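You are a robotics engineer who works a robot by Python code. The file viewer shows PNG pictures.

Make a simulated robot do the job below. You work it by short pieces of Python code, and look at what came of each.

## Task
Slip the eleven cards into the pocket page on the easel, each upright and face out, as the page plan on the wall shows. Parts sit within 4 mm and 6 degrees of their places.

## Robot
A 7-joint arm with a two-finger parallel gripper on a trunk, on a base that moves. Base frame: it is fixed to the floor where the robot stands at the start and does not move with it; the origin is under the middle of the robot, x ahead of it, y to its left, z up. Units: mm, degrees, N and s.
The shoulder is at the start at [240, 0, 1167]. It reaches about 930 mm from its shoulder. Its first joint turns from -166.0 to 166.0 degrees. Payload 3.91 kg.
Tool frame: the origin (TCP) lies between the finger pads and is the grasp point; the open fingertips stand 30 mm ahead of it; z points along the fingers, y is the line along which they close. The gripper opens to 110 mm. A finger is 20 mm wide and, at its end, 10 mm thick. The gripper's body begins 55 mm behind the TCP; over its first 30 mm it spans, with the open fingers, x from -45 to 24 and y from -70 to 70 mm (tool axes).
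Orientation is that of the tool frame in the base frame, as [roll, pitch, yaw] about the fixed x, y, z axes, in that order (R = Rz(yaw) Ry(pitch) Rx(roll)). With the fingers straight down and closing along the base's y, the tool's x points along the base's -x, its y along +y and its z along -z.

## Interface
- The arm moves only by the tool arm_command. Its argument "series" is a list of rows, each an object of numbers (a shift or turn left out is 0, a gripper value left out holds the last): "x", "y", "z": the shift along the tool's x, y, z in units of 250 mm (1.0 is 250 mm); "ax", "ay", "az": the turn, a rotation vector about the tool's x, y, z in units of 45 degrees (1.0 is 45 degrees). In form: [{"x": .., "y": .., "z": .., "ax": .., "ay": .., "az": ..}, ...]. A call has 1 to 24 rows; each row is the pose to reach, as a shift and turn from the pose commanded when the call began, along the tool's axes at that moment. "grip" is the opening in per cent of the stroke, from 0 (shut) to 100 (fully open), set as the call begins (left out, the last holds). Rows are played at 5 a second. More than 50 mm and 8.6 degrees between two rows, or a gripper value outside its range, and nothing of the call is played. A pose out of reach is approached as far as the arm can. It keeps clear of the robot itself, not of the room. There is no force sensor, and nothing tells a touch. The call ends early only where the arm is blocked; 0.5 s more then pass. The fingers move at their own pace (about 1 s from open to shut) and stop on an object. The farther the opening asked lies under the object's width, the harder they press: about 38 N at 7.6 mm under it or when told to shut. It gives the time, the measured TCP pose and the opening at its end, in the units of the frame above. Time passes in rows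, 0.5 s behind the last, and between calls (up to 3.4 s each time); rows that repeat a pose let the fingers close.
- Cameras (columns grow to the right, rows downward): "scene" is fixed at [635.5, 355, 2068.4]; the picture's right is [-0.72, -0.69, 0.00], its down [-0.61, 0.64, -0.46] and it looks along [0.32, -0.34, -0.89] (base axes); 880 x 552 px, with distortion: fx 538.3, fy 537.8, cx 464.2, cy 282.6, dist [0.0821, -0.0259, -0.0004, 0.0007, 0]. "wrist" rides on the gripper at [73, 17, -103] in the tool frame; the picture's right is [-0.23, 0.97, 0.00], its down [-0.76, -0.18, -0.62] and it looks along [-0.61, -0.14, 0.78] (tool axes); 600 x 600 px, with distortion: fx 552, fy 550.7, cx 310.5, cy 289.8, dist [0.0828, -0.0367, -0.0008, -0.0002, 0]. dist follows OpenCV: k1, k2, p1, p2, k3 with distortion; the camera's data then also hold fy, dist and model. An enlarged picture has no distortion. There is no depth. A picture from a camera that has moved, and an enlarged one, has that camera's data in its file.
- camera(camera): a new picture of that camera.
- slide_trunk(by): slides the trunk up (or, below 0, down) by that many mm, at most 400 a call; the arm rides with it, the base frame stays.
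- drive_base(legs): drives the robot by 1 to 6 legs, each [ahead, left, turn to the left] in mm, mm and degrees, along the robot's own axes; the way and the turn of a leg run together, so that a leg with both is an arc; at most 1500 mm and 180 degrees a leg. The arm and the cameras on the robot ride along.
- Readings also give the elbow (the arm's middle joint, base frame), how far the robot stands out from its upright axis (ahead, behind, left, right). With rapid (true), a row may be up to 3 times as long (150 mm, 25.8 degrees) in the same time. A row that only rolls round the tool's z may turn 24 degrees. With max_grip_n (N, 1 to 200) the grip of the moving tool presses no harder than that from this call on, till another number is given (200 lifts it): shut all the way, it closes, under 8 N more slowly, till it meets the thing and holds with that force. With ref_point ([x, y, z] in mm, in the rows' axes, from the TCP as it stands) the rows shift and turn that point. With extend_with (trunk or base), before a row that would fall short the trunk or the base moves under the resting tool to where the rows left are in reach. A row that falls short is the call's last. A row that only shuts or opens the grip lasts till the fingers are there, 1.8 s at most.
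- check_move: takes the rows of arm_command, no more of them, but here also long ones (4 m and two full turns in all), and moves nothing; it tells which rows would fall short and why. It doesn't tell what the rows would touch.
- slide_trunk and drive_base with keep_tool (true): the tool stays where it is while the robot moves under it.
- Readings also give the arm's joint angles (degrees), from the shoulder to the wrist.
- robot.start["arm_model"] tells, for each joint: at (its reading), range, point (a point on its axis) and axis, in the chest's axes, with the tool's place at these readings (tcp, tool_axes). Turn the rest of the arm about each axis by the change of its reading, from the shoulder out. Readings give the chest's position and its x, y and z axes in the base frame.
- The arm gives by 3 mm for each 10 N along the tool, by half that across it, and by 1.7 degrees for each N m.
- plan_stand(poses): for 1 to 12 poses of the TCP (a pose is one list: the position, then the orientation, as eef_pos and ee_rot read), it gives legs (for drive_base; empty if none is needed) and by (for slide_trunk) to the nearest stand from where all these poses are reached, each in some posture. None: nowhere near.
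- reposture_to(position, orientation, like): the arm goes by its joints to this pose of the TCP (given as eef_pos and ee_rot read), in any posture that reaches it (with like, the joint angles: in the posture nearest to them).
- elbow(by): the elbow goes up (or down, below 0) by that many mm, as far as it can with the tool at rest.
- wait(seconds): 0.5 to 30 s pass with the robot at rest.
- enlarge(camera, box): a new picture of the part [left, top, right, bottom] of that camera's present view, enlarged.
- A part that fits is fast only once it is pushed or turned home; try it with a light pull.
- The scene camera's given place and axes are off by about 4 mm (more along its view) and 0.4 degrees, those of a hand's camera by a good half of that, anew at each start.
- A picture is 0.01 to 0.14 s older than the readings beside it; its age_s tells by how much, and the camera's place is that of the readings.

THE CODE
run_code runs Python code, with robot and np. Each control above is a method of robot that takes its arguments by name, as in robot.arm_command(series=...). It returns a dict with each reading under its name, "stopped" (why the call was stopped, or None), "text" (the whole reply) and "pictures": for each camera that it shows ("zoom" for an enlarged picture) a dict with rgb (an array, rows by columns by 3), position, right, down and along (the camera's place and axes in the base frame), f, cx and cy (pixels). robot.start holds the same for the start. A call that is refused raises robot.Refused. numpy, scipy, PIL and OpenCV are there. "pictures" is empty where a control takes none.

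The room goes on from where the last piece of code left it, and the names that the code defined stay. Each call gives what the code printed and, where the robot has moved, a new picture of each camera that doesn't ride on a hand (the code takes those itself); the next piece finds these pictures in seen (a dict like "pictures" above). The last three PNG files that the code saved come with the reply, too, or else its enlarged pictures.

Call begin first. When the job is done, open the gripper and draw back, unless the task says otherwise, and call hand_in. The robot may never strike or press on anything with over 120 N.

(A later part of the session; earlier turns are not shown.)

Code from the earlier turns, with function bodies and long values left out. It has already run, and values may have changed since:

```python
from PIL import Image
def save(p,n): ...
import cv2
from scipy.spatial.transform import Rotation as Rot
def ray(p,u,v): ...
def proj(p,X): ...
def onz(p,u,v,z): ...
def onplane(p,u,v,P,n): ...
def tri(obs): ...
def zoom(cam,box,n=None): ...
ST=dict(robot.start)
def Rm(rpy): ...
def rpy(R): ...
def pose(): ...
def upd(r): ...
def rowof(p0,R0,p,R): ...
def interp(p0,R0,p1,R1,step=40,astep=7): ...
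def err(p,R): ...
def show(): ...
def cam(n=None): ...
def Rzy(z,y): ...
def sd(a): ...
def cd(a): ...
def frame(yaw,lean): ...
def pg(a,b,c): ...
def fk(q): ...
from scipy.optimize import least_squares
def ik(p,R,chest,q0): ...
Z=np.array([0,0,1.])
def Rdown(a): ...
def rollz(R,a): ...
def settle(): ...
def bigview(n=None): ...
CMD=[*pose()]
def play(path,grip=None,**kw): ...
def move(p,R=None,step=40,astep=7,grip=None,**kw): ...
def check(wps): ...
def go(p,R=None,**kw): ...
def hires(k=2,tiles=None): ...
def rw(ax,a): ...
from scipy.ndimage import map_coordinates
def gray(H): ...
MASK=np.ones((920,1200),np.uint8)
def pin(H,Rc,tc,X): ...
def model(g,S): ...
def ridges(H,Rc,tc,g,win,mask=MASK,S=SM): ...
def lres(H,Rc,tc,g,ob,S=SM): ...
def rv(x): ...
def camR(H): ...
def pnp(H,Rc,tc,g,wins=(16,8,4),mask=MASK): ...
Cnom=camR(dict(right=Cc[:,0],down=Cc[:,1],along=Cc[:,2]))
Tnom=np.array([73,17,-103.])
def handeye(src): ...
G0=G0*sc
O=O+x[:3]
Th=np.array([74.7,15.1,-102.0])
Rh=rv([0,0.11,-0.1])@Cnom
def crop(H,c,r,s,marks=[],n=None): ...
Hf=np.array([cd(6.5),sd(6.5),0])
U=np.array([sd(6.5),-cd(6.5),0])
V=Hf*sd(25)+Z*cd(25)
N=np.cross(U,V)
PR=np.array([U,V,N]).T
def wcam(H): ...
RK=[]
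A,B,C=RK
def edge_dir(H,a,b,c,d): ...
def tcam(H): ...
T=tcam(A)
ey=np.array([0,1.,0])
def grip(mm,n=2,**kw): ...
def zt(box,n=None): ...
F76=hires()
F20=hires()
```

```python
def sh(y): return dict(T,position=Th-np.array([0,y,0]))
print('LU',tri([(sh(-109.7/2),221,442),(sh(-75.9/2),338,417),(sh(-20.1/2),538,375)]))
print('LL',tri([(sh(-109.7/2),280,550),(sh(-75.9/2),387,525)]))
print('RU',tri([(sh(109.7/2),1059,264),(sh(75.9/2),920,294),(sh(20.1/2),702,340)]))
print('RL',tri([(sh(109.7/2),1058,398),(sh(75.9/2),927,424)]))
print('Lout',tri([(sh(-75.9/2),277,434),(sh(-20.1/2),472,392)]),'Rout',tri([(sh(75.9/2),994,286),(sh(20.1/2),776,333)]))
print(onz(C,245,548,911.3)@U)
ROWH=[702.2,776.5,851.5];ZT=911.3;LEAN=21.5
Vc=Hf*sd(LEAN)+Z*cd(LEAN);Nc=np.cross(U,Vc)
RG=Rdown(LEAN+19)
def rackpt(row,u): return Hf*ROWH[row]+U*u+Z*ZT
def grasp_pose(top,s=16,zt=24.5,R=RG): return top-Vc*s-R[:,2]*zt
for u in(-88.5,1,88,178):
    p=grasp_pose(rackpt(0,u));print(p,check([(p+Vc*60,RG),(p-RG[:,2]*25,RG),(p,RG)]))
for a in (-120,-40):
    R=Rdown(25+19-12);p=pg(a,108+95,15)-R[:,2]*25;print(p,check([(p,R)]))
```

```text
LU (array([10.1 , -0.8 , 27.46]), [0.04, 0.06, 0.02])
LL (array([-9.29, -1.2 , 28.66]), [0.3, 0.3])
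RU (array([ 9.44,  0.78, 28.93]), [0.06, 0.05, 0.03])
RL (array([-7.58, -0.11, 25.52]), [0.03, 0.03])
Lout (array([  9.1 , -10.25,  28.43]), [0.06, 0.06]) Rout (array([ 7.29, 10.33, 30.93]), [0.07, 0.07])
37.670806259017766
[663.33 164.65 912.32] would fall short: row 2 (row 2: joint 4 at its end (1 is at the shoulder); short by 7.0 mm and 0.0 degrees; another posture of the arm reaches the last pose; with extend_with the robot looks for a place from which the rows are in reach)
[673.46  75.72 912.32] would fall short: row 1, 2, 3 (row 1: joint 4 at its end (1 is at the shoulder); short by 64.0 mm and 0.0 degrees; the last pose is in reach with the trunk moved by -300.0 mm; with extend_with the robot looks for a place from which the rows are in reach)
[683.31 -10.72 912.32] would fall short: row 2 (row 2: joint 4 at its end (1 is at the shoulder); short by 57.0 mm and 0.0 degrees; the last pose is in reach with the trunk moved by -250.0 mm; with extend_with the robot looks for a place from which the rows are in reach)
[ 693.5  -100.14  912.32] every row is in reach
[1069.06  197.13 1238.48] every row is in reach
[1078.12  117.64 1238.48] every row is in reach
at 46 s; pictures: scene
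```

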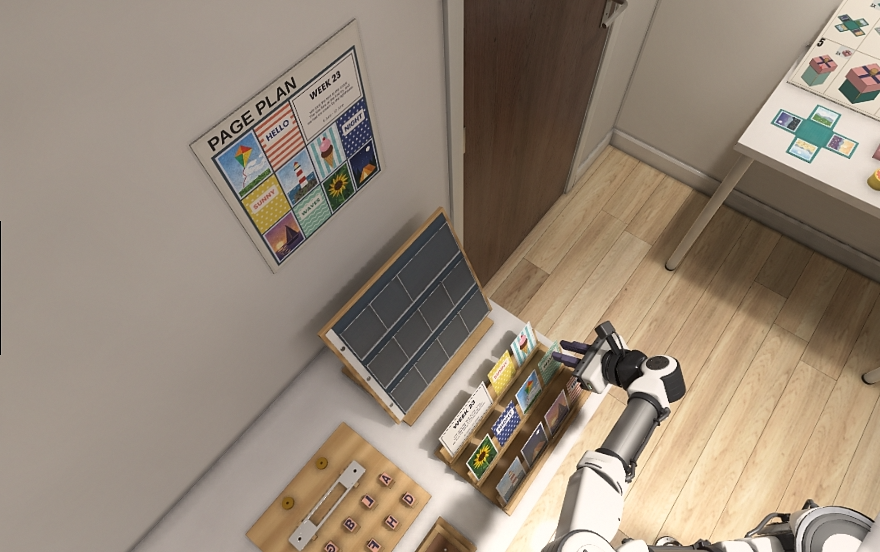

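```python
def resync():
    settle();c=cam();R=camR(c)@Cnom.T;p=c['position']-R@Tnom;p2,R2=pose()
    CMD[0]=0.7*p+0.3*p2;CMD[1]=Rot.from_matrix([R,R2]).mean().as_matrix()
def drive(a,l=0):
    upd(robot.drive_base(legs=[[a,l,0]]));resync()
drive(-80);show()
top=rackpt(0,-88.5);p=grasp_pose(top,14,24.3)
grip(80,1)
go(p+Z*110-RG[:,2]*10,RG);go(p-RG[:,2]*22,RG,step=25);settle();show()
H=wcam(hires());save(H,'a.png');print(proj(H,[top-U*38.1,top+U*38.1]),*err(*CMD))
```

```text
{'clock': 48.1, 'eef_pos': [661.9, -71.7, 1037.2], 'ee_rot': [-179.7, -49.7, 6.2], 'opening': 20.1, 'joint angles': [-52.9, 107.2, 95.9, 140.3, -46.3, -80.8, 75.9], 'elbow': [445.7, 256.3, 1269.2], 'trunk travel left (down, up)': [-684.0, -1.0], 'robot x, y, heading': [-30.6, -2.7, -0.2]}
{'clock': 53.5, 'eef_pos': [649.8, 161.6, 928.4], 'ee_rot': [179.8, -49.2, 6.4], 'opening': 79.6, 'joint angles': [-91.9, 94.7, 112.2, 135.4, -25.3, -48.7, 100.8], 'elbow': [232.7, 358.8, 1189.0], 'trunk travel left (down, up)': [-684.0, -1.0], 'robot x, y, heading': [-30.6, -2.7, -0.2]}
[[359.82 349.82]
 [904.26 230.21]] [-2.21  1.26 -0.06] [ 0.16 -0.28  0.25]
at 54 s; pictures: scene, a.png
```

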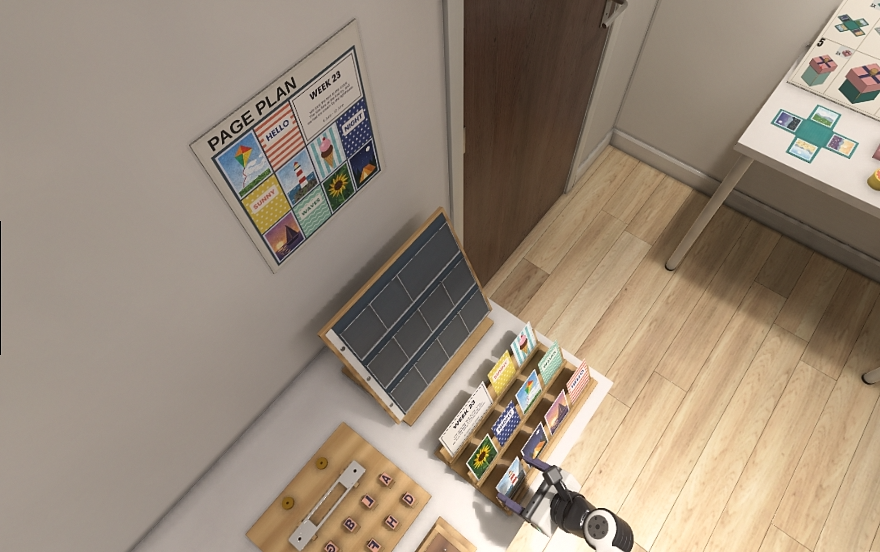

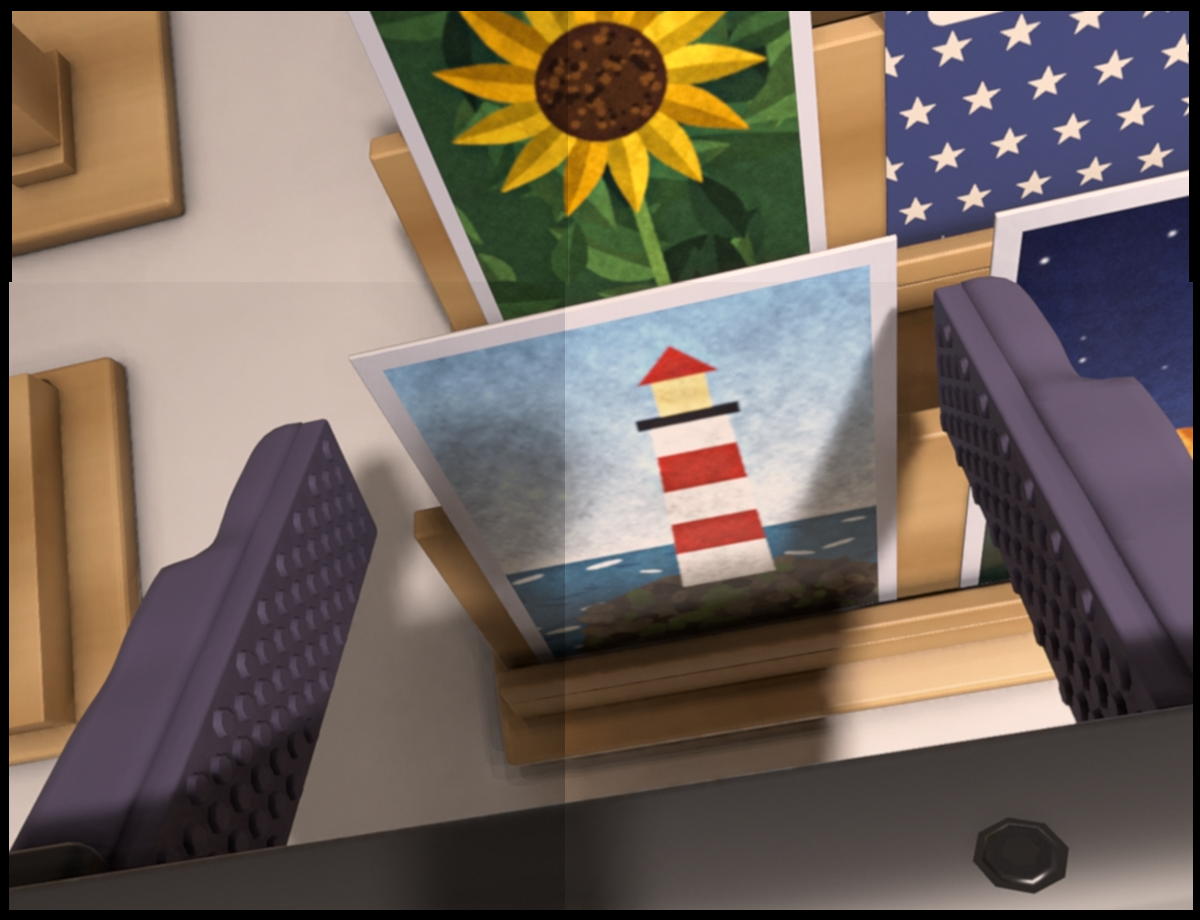

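```python
CW,CH=76.2,101.6
def col(H):
    if 'c' not in H:H['c']=cv2.GaussianBlur(np.log(np.asarray(H['rgb']).astype(np.float32)+25),(0,0),0.8)
    return H['c']
def card_samples(w,s0,s1,top=True,bottom=False):
    X=[];D=[]
    if top:
        for a in np.linspace(-w/2+2,w/2-2,25):X.append([a,0,0]);D.append([1,0,0])
    for sg in(-1,1):
        for s in np.linspace(s0,s1,22):X.append([sg*w/2,-s,0]);D.append([0,1,0])
    if bottom:
        for a in np.linspace(-w/2+2,w/2-2,25):X.append([a,-CH,0]);D.append([1,0,0])
    return np.array(X,float),np.array(D,float)
def cproj(H,Rk,tk,X,D):
    p=pin(H,Rh,Th,X@Rk.T+tk);q=pin(H,Rh,Th,(X+D)@Rk.T+tk);t=q-p;t/=np.linalg.norm(t,axis=1)[:,None];return p,t,np.c_[-t[:,1],t[:,0]]
def gradprof(H,p,t,n,s):
    I=col(H);acc=0
    for e in(-2,0,2):
        P=p[:,None,:]+s[None,:,None]*n[:,None,:]+e*t[:,None,:]
        acc=acc+np.stack([map_coordinates(I[...,c],[P[...,1],P[...,0]],order=1,mode='nearest') for c in range(3)],-1)/3
    return np.linalg.norm(np.gradient(acc,s,axis=1),axis=2)
def fitcard(H,Rk,tk,X,D,search=3.,ang=(1.,2.,1.),wins=(4,3,2.5),pitch=(0,)):
    R0,t0=Rk.copy(),tk.copy()
    if search:
        best=(-1,);s=np.arange(-60,60.1,.5)
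        p0,t,n=cproj(H,Rk,tk,X,D);g=np.minimum(gradprof(H,p0,t,n,s),.05);g=cv2.dilate(g,np.ones((1,5),np.uint8));ar=np.arange(len(X))
        rg=np.arange(-search,search+.01,.33)
        for pt in pitch:
          Rp=Rk@rv([pt,0,0]);piv=np.array([0,-14.,0]);tp=tk+Rk@piv-Rp@piv
          for d in np.stack(np.meshgrid(rg,rg,rg),-1).reshape(-1,3):
            p=pin(H,Rh,Th,X@Rp.T+tp+Rp@d);i=np.clip(np.round((((p-p0)*n).sum(1)+60)*2).astype(int),0,len(s)-1);v=g[ar,i].sum()
            if v>best[0]:best=(v,Rp,tp+Rp@d)
        Rk,tk=best[1],best[2];R0=Rk.copy()
    for w in wins:
        p,t,n=cproj(H,Rk,tk,X,D);s=np.arange(-w,w+.01,.25);g=gradprof(H,p,t,n,s);i=g.argmax(1);gm=g.max(1)
        ok=(i>0)&(i<len(s)-1)&(gm>.012);ob=p+n*s[i][:,None]
        def f(x):
            R=Rk@rv(x[3:]);p,t,n=cproj(H,R,tk+x[:3],X[ok],D[ok])
            return np.r_[((ob[ok]-p)*n).sum(1),Rot.from_matrix(R0.T@R).as_rotvec(degrees=True)/np.array(ang)*.7,(tk+x[:3]-t0)*.05]
        r=least_squares(f,np.zeros(6),loss='cauchy',f_scale=.7);Rk,tk=Rk@rv(r.x[3:]),tk+r.x[:3]
    res=r.fun[:ok.sum()]
    return Rk,tk,dict(n=int((abs(res)<1).sum()),of=len(X),med=round(float(np.median(abs(res))),2))
def overlay(H,pts,n,box=None,s=1):
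    im=np.asarray(H['rgb']).astype(np.uint8).copy()
    for m in pts: cv2.circle(im,(int(m[0]*16),int(m[1]*16)),20,(255,0,0),-1,cv2.LINE_AA,4)
    if box: im=im[box[1]:box[3],box[0]:box[2]]
    if s!=1: im=cv2.resize(im,None,fx=s,fy=s,interpolation=cv2.INTER_AREA if s<1 else cv2.INTER_CUBIC)
    if n:Image.fromarray(im).save(n)
    return im
RKN=RG.T@np.array([U,Vc,Nc]).T   # nominal card axes in the tool
def tk_nom(s=14,zt=24.3): return np.array([0,0,zt])+RKN[:,1]*s
X,D=card_samples(CW,2,80)
Rk,tk,inf=fitcard(H,RKN,tk_nom()+[0,0,22],X,D)
print(tk,tk-tk_nom(),Rot.from_matrix(RKN.T@Rk).as_rotvec(degrees=True),inf)
nb=onplane(tcam(H),996,213,tk,Rk[:,2]);print('neighbour',Rk.T@(nb-tk))
overlay(H,cproj(H,Rk,tk,X,D)[0],'a.png');
```

```text
[13.8  -0.13 38.27] [ 0.56 -0.13 18.53] [ 1.51  0.41 -0.07] {'n': 68, 'of': 69, 'med': 0.12}
neighbour [50.82 -0.4   0.  ]
at 54 s; pictures: a.png
```

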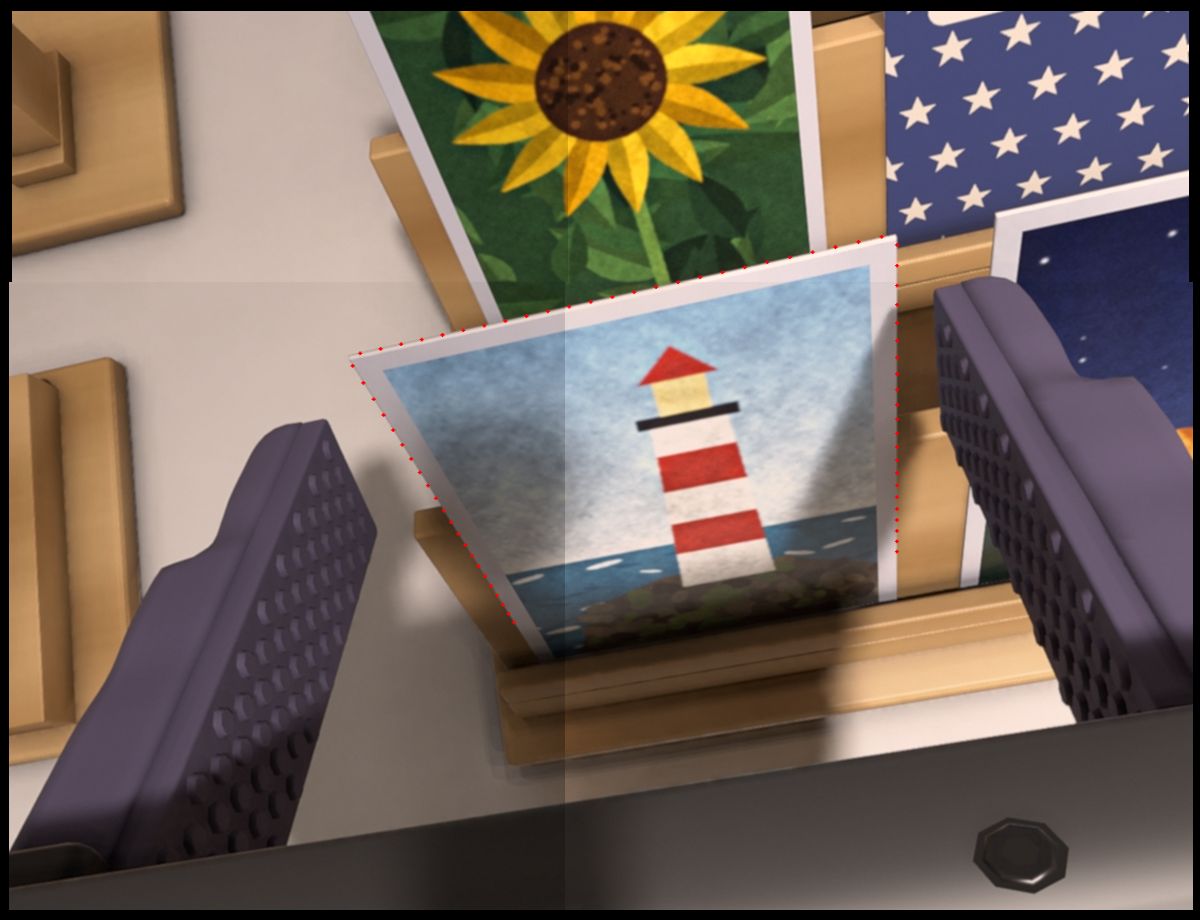

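```python
LEAN=20;Vc=Hf*sd(LEAN)+Z*cd(LEAN);Nc=np.cross(U,Vc);RG=Rdown(LEAN+19);RKN=RG.T@np.array([U,Vc,Nc]).T
def to_card(Rk,tk,Rw,tw,rot=True):
    # tool pose at which the card (now at Rk,tk in the tool) lies at Rw,tw in the tool
    Rc=CMD[1]@Rk;pc=CMD[0]+CMD[1]@tk
    R=Rc@Rw.T if rot else CMD[1]
    return pc-R@tw,R
def ang(Ra,Rb): return Rot.from_matrix(Ra.T@Rb).as_rotvec(degrees=True)
def seecard(Rk,tk,search=2.,s0=2,s1=80,**kw):
    H=hires(tiles=[(155,95,330)]);X,D=card_samples(CW,s0,s1,**kw)
    Rk,tk,inf=fitcard(H,Rk,tk,X,D,search=search);H['pts']=cproj(H,Rk,tk,X,D)[0]
    print(' card',tk-tk_nom(),ang(RKN,Rk),inf);return H,Rk,tk
grip(79,1)
p,R=to_card(Rk,tk,RKN,tk_nom()+[0,0,8.5]);move(p,R,step=8);settle();print(ST['opening'])
H,Rk,tk=seecard(RKN,tk_nom()+[0,0,8.5],s0=30);overlay(H,H['pts'],'a.png',(200,180,1100,800));
```

```text
79.6
 card [0.73 1.08 9.75] [-0.14 -0.06 -0.11] {'n': 68, 'of': 69, 'med': 0.24}
at 55 s; pictures: scene, a.png
```

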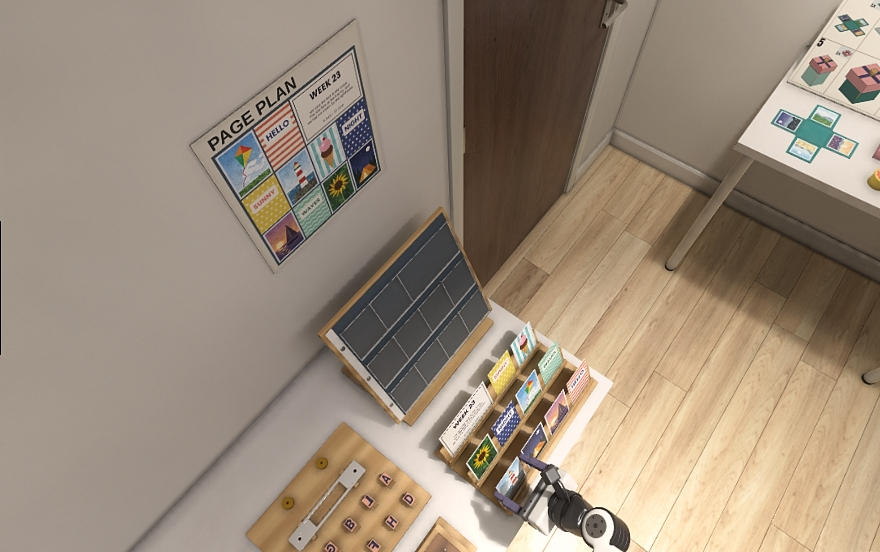

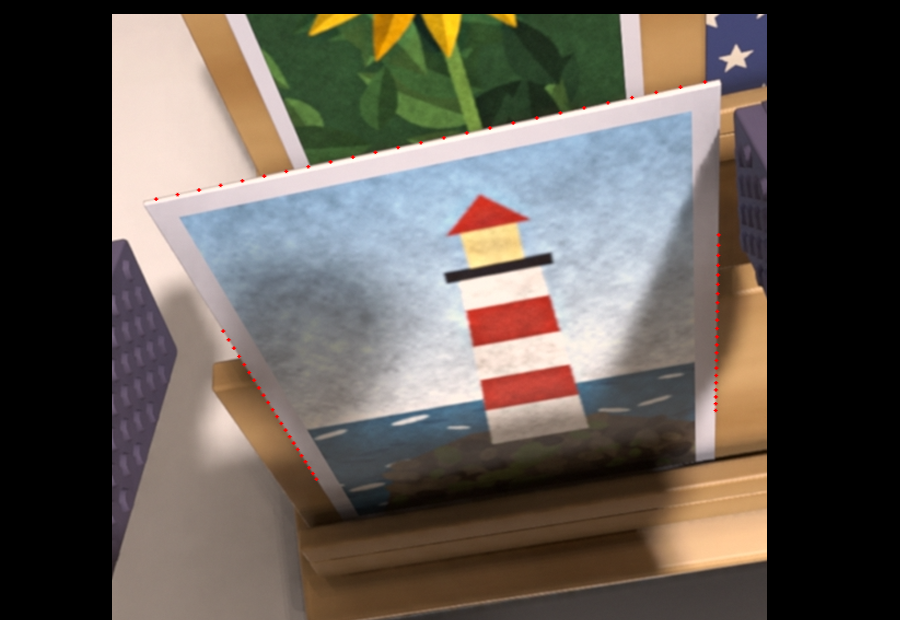

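```python
def rel(d,**kw): return move(CMD[0]+CMD[1]@np.array(d,float),**kw)
settle();H,Rk,tk=seecard(Rk,tk,s0=30)
for d in ([0,1,0],[0,0,-5],[0,0,5],[0,-2,0],[0,2,0]):
    rel(d,step=5);settle();print(d,ST['opening'],ST['joint angles']);H,Rk,tk=seecard(Rk,tk-d,s0=30)
```

```text
card [-0.13  1.07  9.91] [-0.1  -0.29 -0.12] {'n': 47, 'of': 69, 'med': 0.11}
[0, 1, 0] 79.6 [-91.4, 92.3, 113.0, 134.5, -21.7, -49.6, 100.1]
 card [-0.06 -0.48 10.22] [-0.21 -0.38 -0.04] {'n': 61, 'of': 69, 'med': 0.17}
[0, 0, -5] 79.6 [-91.8, 92.9, 112.6, 135.2, -22.2, -49.7, 100.0]
 card [-0.03  0.17 15.  ] [ 0.03  2.85 -0.18] {'n': 51, 'of': 69, 'med': 0.13}
[0, 0, 5] 79.6 [-91.4, 92.6, 112.8, 134.5, -22.0, -49.5, 100.0]
 card [-0.37  0.09 11.04] [-0.1   1.67 -0.1 ] {'n': 53, 'of': 69, 'med': 0.24}
[0, -2, 0] 79.6 [-91.7, 92.7, 112.9, 134.5, -22.0, -49.2, 100.1]
 card [-0.22  1.93 10.98] [-0.1  -0.09 -0.12] {'n': 64, 'of': 69, 'med': 0.22}
[0, 2, 0] 79.6 [-91.4, 92.6, 112.8, 134.5, -22.0, -49.5, 100.0]
 card [-1.29 -0.38 10.78] [ 0.04 -0.25 -0.15] {'n': 64, 'of': 69, 'med': 0.19}
at 61 s; pictures: scene, 187_zoom.png, 191_zoom.png, 195_zoom.png
```

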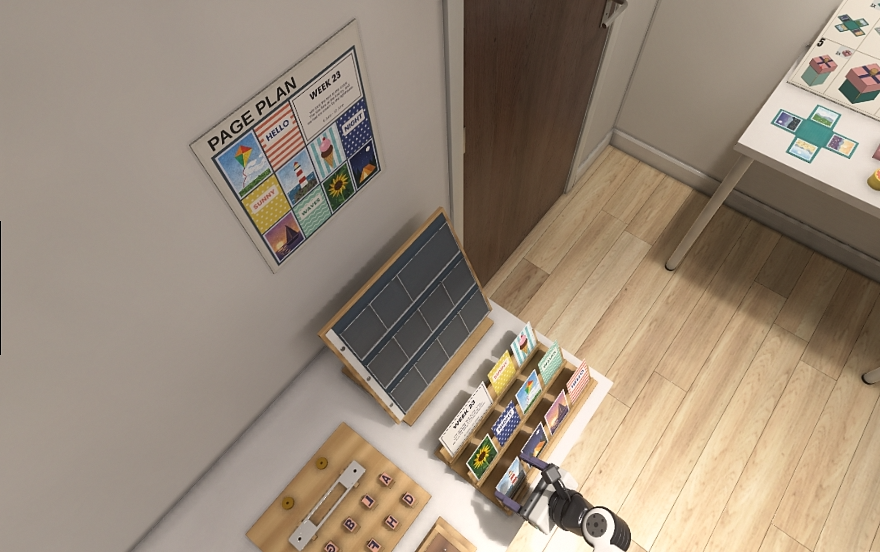

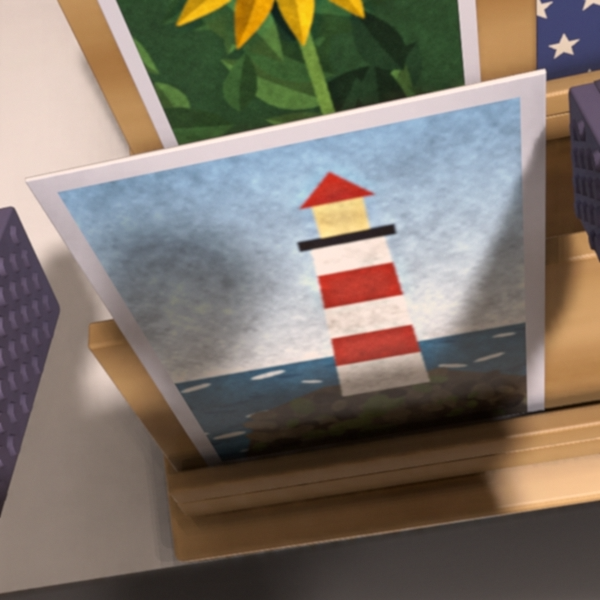

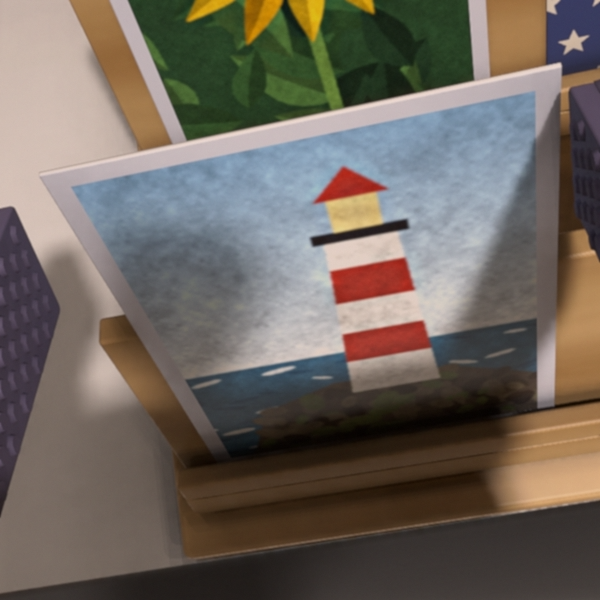

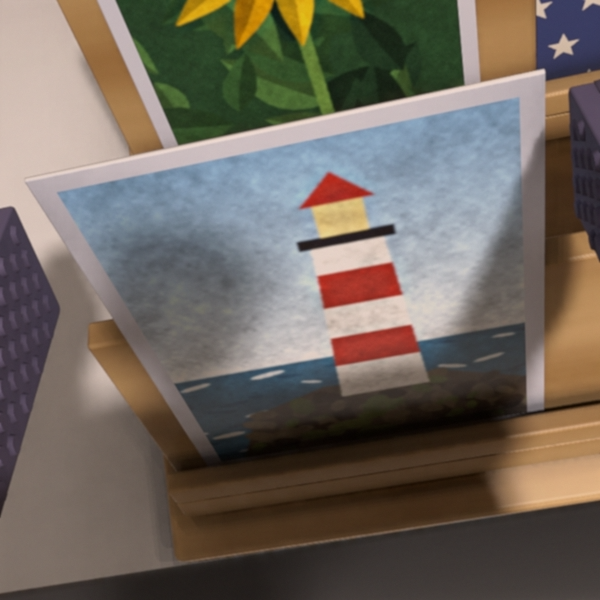

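```python
def seecard(Rk,tk,search=2.,s0=2,s1=80,an=(1.,.15,.5),**kw):
    H=hires(tiles=[(155,95,330)]);X,D=card_samples(CW,s0,s1,**kw)
    if kw.get('top',True): X[:25,2]=-.7
    Rk,tk,inf=fitcard(H,Rk,tk,X,D,search=search,ang=an);H['pts']=cproj(H,Rk,tk,X,D)[0]
    print(' card',tk-tk_nom(),ang(RKN,Rk),inf);return H,Rk,tk
H,Rk,tk=seecard(RKN,tk,s0=30)
p,R=to_card(Rk,tk,RKN,tk_nom()+[0,.5,0],rot=False);move(p,R,step=3);settle()
H,Rk,tk=seecard(RKN,tk_nom(),s0=30)
save(hires(),'a.png')
```

```text
card [-1.85 -0.3  11.02] [ 0.06 -0.01 -0.19] {'n': 49, 'of': 69, 'med': 0.24}
 card [0.31 0.93 0.09] [-0.2  -0.   -0.14] {'n': 65, 'of': 69, 'med': 0.25}
at 63 s; pictures: scene, a.png
```

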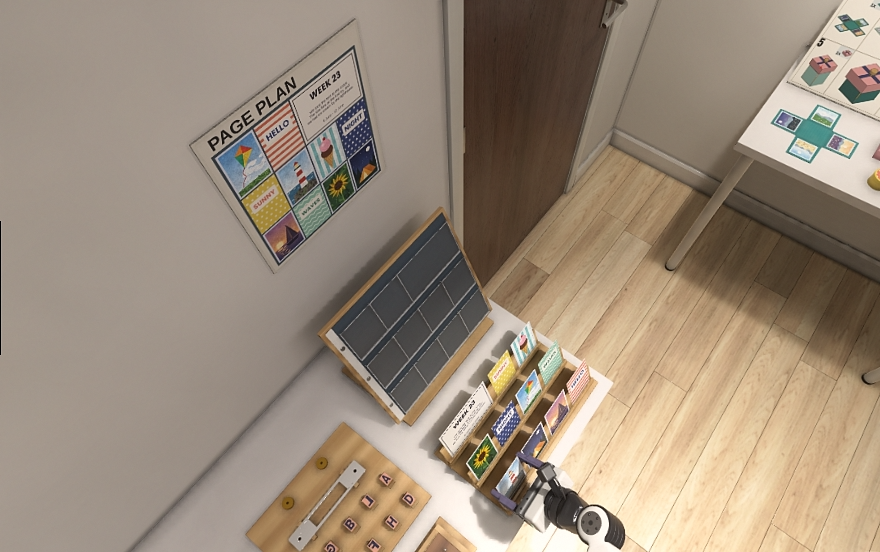

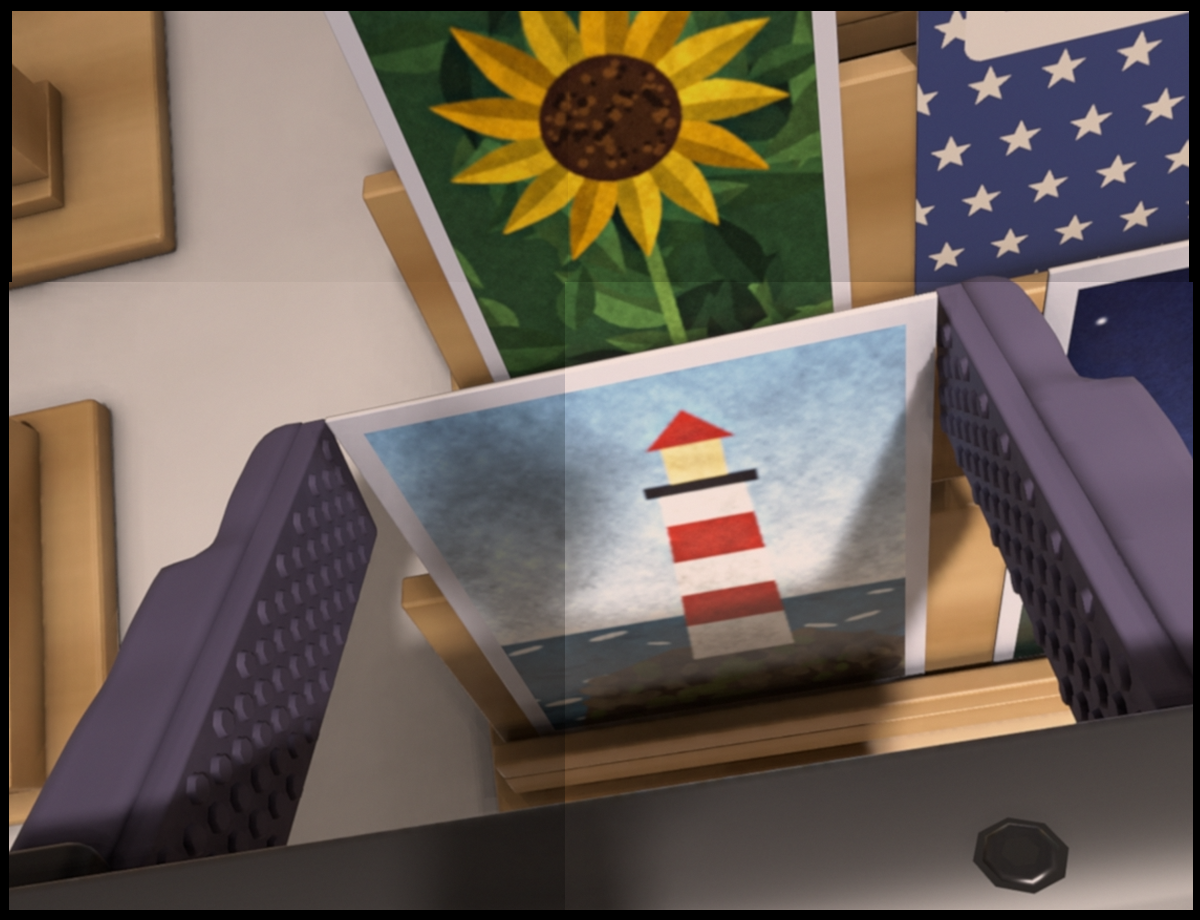

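```python
rel([0,.6,0]);grip(72,8,max_grip_n=4);settle();print(ST['text'])
H,Rk,tk=seecard(RKN,tk_nom(),s0=30)
save(hires(),'a.png')
```

```text
clock: 66.1
eef_pos: [663.7, 164.7, 915.3]
ee_rot: [-179.9, -51.0, 6.8]
opening: 75.8
joint angles: [-90.2, 91.6, 113.4, 132.7, -21.3, -49.2, 100.0]
elbow: [242.8, 359.1, 1167.8]
trunk travel left (down, up): [-684.0, -1.0]
robot x, y, heading: [-30.6, -2.7, -0.2]
stands out: [729.0, 340.0, 428.0, 340.0]
chest position: [108.8, 0.4, 1168.9]
chest axes: [[1.0, -0.0019, 0.0], [0.0019, 1.0, 0.0], [0.0, 0.0, 1.0]]
 card [-0.   -0.04 -0.51] [-0.13 -0.08 -0.21] {'n': 62, 'of': 69, 'med': 0.24}
at 66 s; pictures: scene, a.png
```

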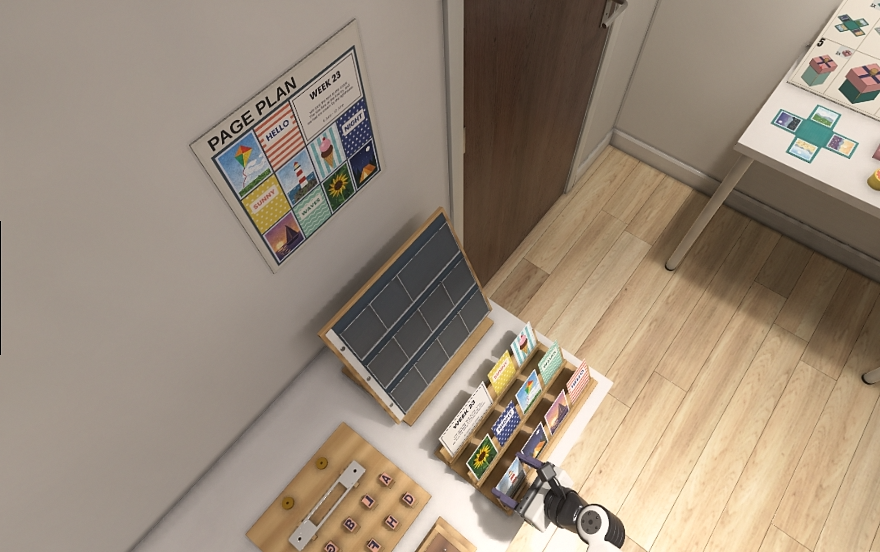

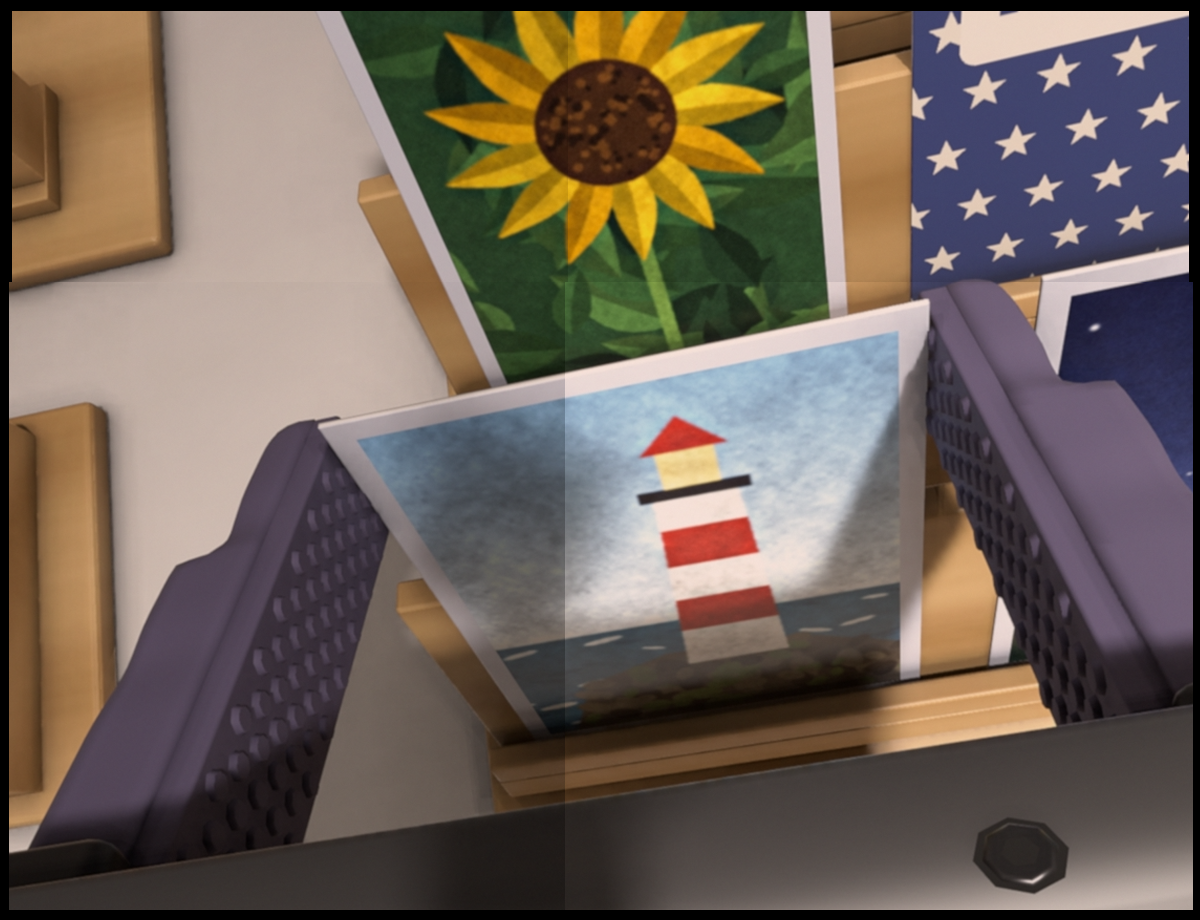

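```python
move(CMD[0]+Vc*5+Nc*.3,step=3);settle();print(ST['opening']);H,Rk,tk=seecard(Rk,tk,s0=30)
upd(robot.wait(seconds=10));print(ST['opening']);H,Rk,tk=seecard(Rk,tk,s0=30);overlay(H,H['pts'],'a.png',(200,180,1100,860));
```

```text
75.8
 card [-0.03 -0.06 -0.46] [-0.33 -0.08 -0.18] {'n': 62, 'of': 69, 'med': 0.25}
75.8
 card [-0.02 -0.06 -0.47] [-0.33 -0.09 -0.18] {'n': 62, 'of': 69, 'med': 0.22}
at 77 s; pictures: scene, a.png
```

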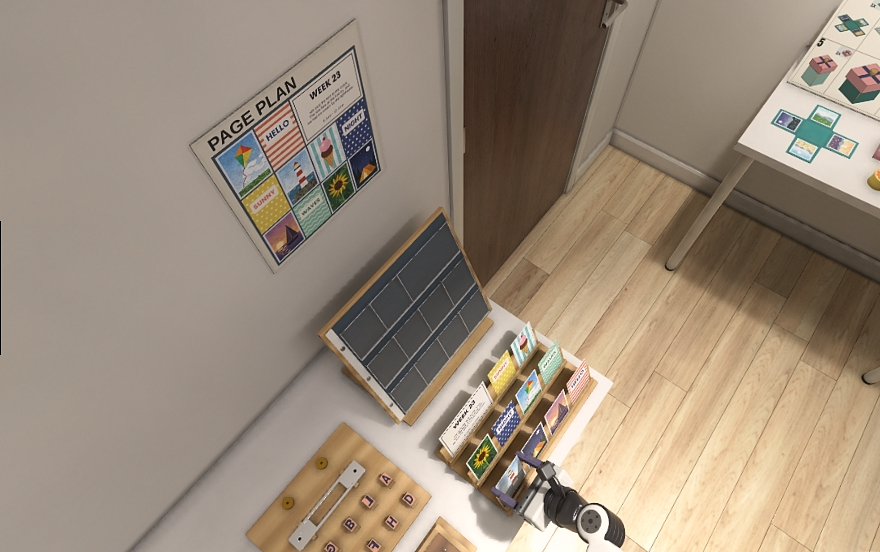

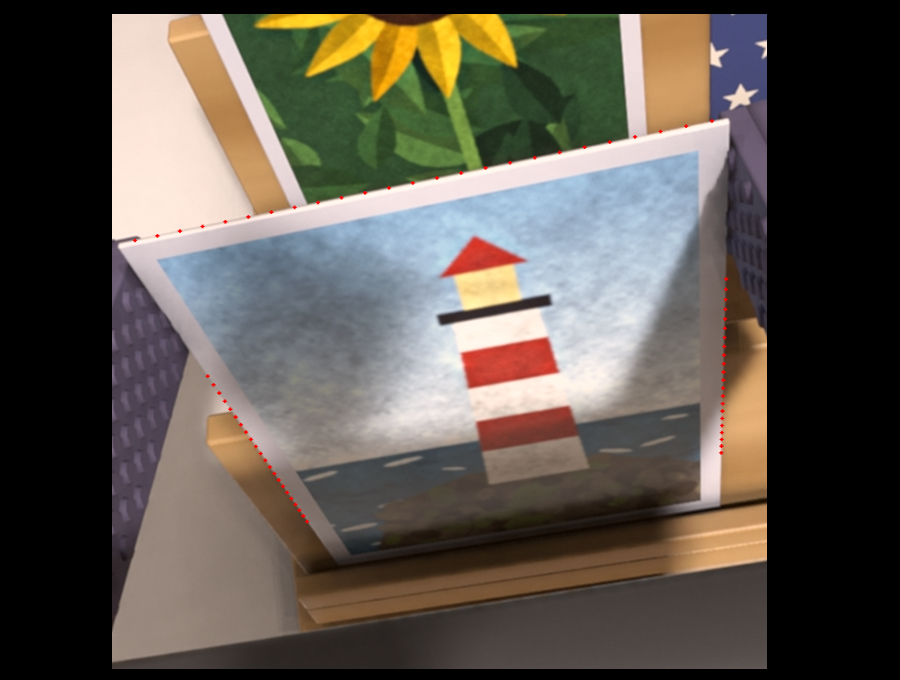

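```python
def pocket(row,colm): return np.array([(colm-1.5)*G0[0],(1-row)*G0[1],0.])
def tool_for(Bp,tau,Rk,tk):
    Rw=PR@rv([tau,0,0]);R=Rw@Rk.T;bk=tk-Rk[:,1]*CH
    return O+PR@Bp-R@bk,R
p0=CMD[0].copy()
move(p0+Vc*20+Nc*1,step=7);go(p0+Vc*70+Nc*6,step=20);go(CMD[0]+Z*75,step=25);settle()
print(ST['opening']);H,Rk,tk=seecard(Rk,tk,s0=30,s1=99,bottom=True);overlay(H,H['pts'],'a.png',(200,180,1100,860));
P=pocket(1,1);p,R=tool_for(P+[0,12,15],12,Rk,tk);print(p,check([(p,R)]))
```

```text
75.8
 card [-0.12 -0.29 -0.46] [-0.51 -0.52  0.03] {'n': 84, 'of': 94, 'med': 0.26}
[1018.59  110.47 1150.  ] every row is in reach
at 81 s; pictures: scene, a.png
```

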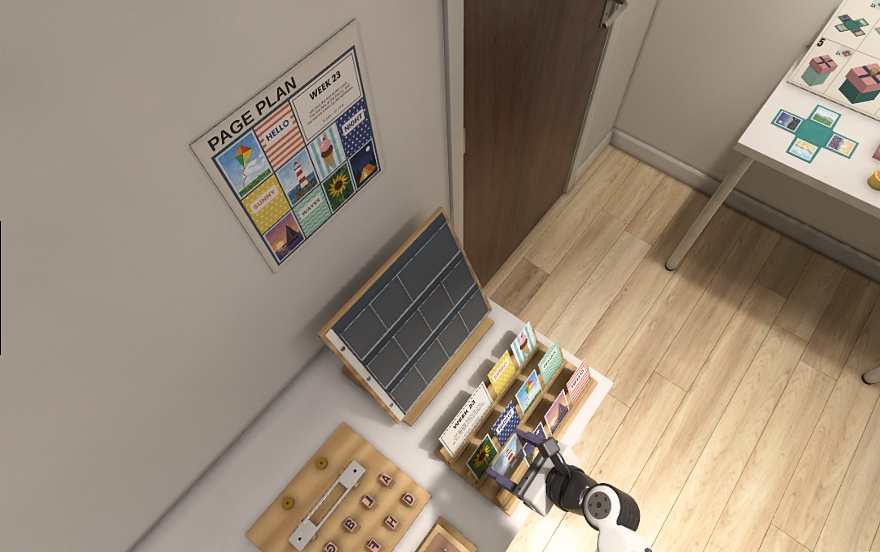

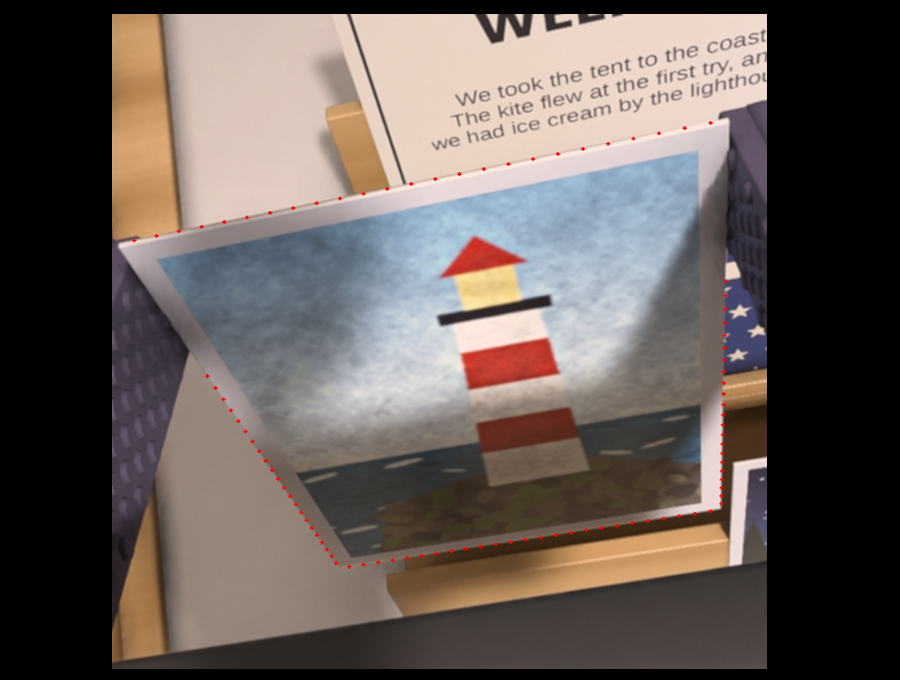

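```python
go(p+N*50,R,step=25);go(p,R,step=15);settle();show()
def cardmask(H,Rk,tk,w=CW):
    M=MASK.copy()
    cv2.fillPoly(M,[np.array([(0,850),(165,560),(265,410),(345,405),(400,530),(310,860)]),np.array([(905,285),(1000,265),(1070,370),(1130,370),(1200,470),(1200,720),(1045,730),(910,430)])],0)
    c=pin(H,Rh,Th,np.array([[-w/2-1.5,2.5,0],[w/2+1.5,2.5,0],[w/2+1.5,-CH-2,0],[-w/2-1.5,-CH-2,0]])@Rk.T+tk)
    cv2.fillPoly(M,[np.round(c).astype(np.int32)],0);return M
H=hires();Hw=wcam(H)
X,D=card_samples(CW,25,99,bottom=True);X[:25,2]=-.7
Rk,tk,inf=fitcard(H,Rk,tk,X,D,search=0,ang=(1,1,1),wins=(5,3,2.5));print(tk-tk_nom(),ang(RKN,Rk),inf)
M=cardmask(H,Rk,tk)
Rc,tc,ob,res=pnp(H,PR.T@camR(Hw),PR.T@(Hw['position']-O),G0,(14,8,4),M);print(len(ob),np.median(abs(res)),tc-PR.T@(Hw['position']-O),ang(PR.T@camR(Hw),Rc))
Rt=Rc@Rh.T;tt=tc-Rt@Th
for sg in(-1,0,1):print(Rt@(tk+Rk@[sg*CW/2,-CH,0])+tt-P)
print(ang(np.eye(3),Rt@Rk))
overlay(H,np.r_[ob[:,1:3],cproj(H,Rk,tk,X,D)[0]],'a.png');
```

```text
{'clock': 86.1, 'eef_pos': [1018.3, 111.4, 1150.1], 'ee_rot': [-179.5, -58.5, 6.4], 'opening': 75.8, 'joint angles': [-40.6, 102.6, 95.5, 64.2, -64.9, -43.1, 132.9], 'elbow': [499.1, 200.8, 1244.1], 'trunk travel left (down, up)': [-684.0, -1.0], 'robot x, y, heading': [-30.6, -2.7, -0.2]}
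[ 0.65 -1.81 -1.62] [-0.56 -0.57  1.45] {'n': 21, 'of': 94, 'med': 0.4}
22 0.11193215247250944 [-0.07 -1.72  0.78] [-0.08 -0.08  0.1 ]
[-38.58  10.7   18.02]
[-0.49 11.45 18.3 ]
[37.6  12.2  18.57]
[11.8  -0.29  1.17]
at 86 s; pictures: scene, a.png
```

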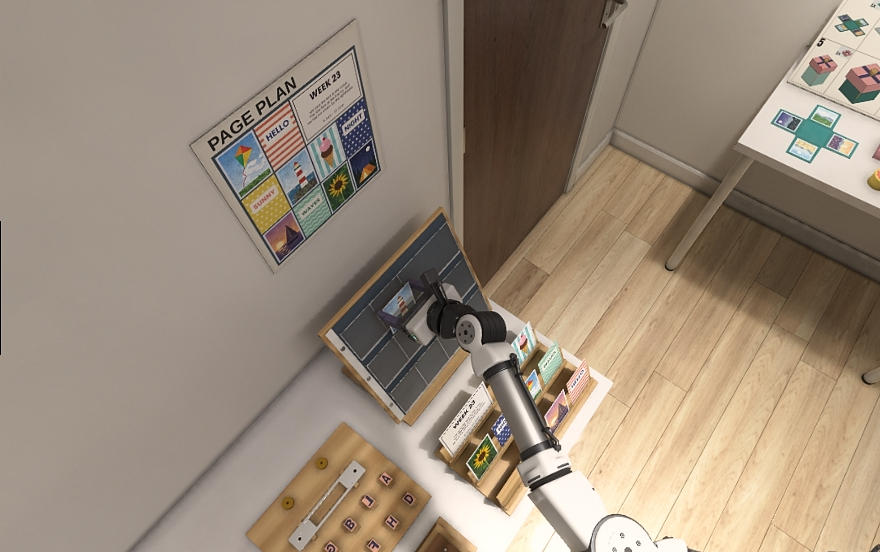

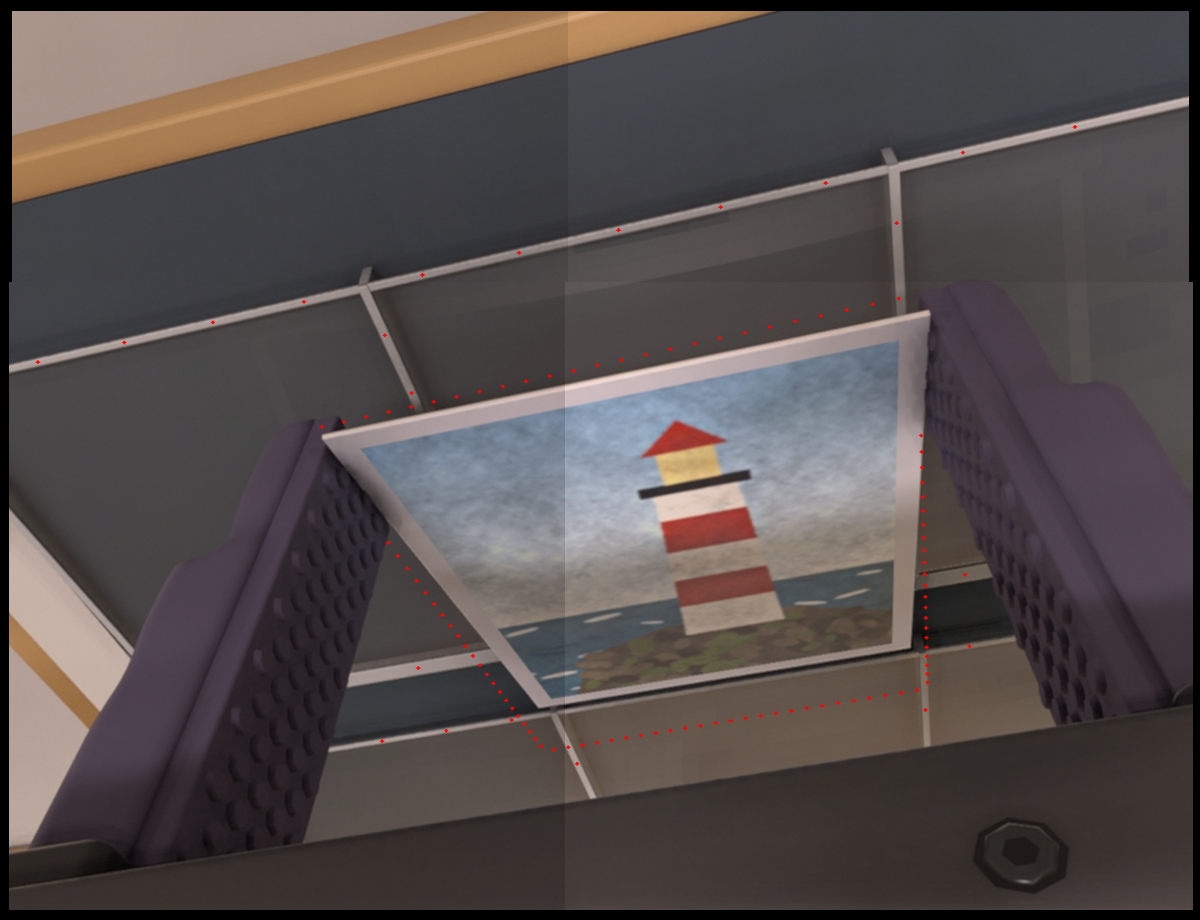

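```python
def heldcard(H,Rk,tk,pr=12,verbose=True):
    # search over pitch and the two in-plane slips, then refine
    X,D=card_samples(CW,25,99,bottom=True);X[:25,2]=-.7
    I=col(H)
    if 'gm' not in H:
        H['gx']=cv2.Sobel(I,cv2.CV_32F,1,0)/8;H['gy']=cv2.Sobel(I,cv2.CV_32F,0,1)/8;H['gm']=1
    best=(-1,);piv=np.array([0,-14.,0]);h,w=I.shape[:2]
    for pt in np.arange(-pr,pr+.01,.4):
        Rp=Rk@rv([pt,0,0]);tp=tk+Rk@piv-Rp@piv;tp[1]=0
        n=cproj(H,Rp,tp,X,D)[2];Xw=X@Rp.T+tp
        for dv in np.arange(-3,3.01,.4):
            for dn in np.arange(-2.4,2.41,.3):
                d=Rp@[0,dv,dn];p=np.round(pin(H,Rh,Th,Xw+d)).astype(int);x=np.clip(p[:,0],0,w-1);y=np.clip(p[:,1],0,h-1)
                v=np.minimum(np.linalg.norm(H['gx'][y,x]*n[:,:1]+H['gy'][y,x]*n[:,1:],axis=1),.15).sum()
                if v>best[0]:best=(v,Rp,tp+d)
    Rk,tk,inf=fitcard(H,best[1],best[2],X,D,search=0,ang=(2,1,1),wins=(4,3,2.5));H['pts']=cproj(H,Rk,tk,X,D)[0]
    # where the card crosses the pad's centre line
    zt=(tk@Rk[:,2])/Rk[2,2];s=(tk-[0,0,zt])@Rk[:,1]
    if verbose:print(' held: zt %.1f s %.1f y %.2f'%(zt,s,tk[1]),ang(RKN,Rk),inf)
    return Rk,tk,inf
Rk,tk,inf=heldcard(H,RKN,tk_nom());overlay(H,H['pts'],'a.png',(200,180,1100,860))
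for sg in(-1,0,1):print(Rt@(tk+Rk@[sg*CW/2,-CH,0])+tt-P)
def ctile(): return hires(tiles=[(150,100,330)])
for i in range(2):
    upd(robot.wait(seconds=4));H2=ctile();Rk,tk,inf=heldcard(H2,Rk,tk,6)
```

```text
held: zt 24.0 s 13.1 y -0.29 [ 5.27 -0.33  0.02] {'n': 94, 'of': 94, 'med': 0.01}
[-39.64  12.23   8.13]
[-1.54 12.08  8.05]
[36.56 11.93  7.96]
 held: zt 24.0 s 13.1 y -0.29 [ 5.28 -0.32  0.02] {'n': 94, 'of': 94, 'med': 0.03}
 held: zt 24.0 s 13.2 y -0.30 [ 5.29 -0.33  0.02] {'n': 94, 'of': 94, 'med': 0.03}
at 94 s; pictures: scene, a.png
```

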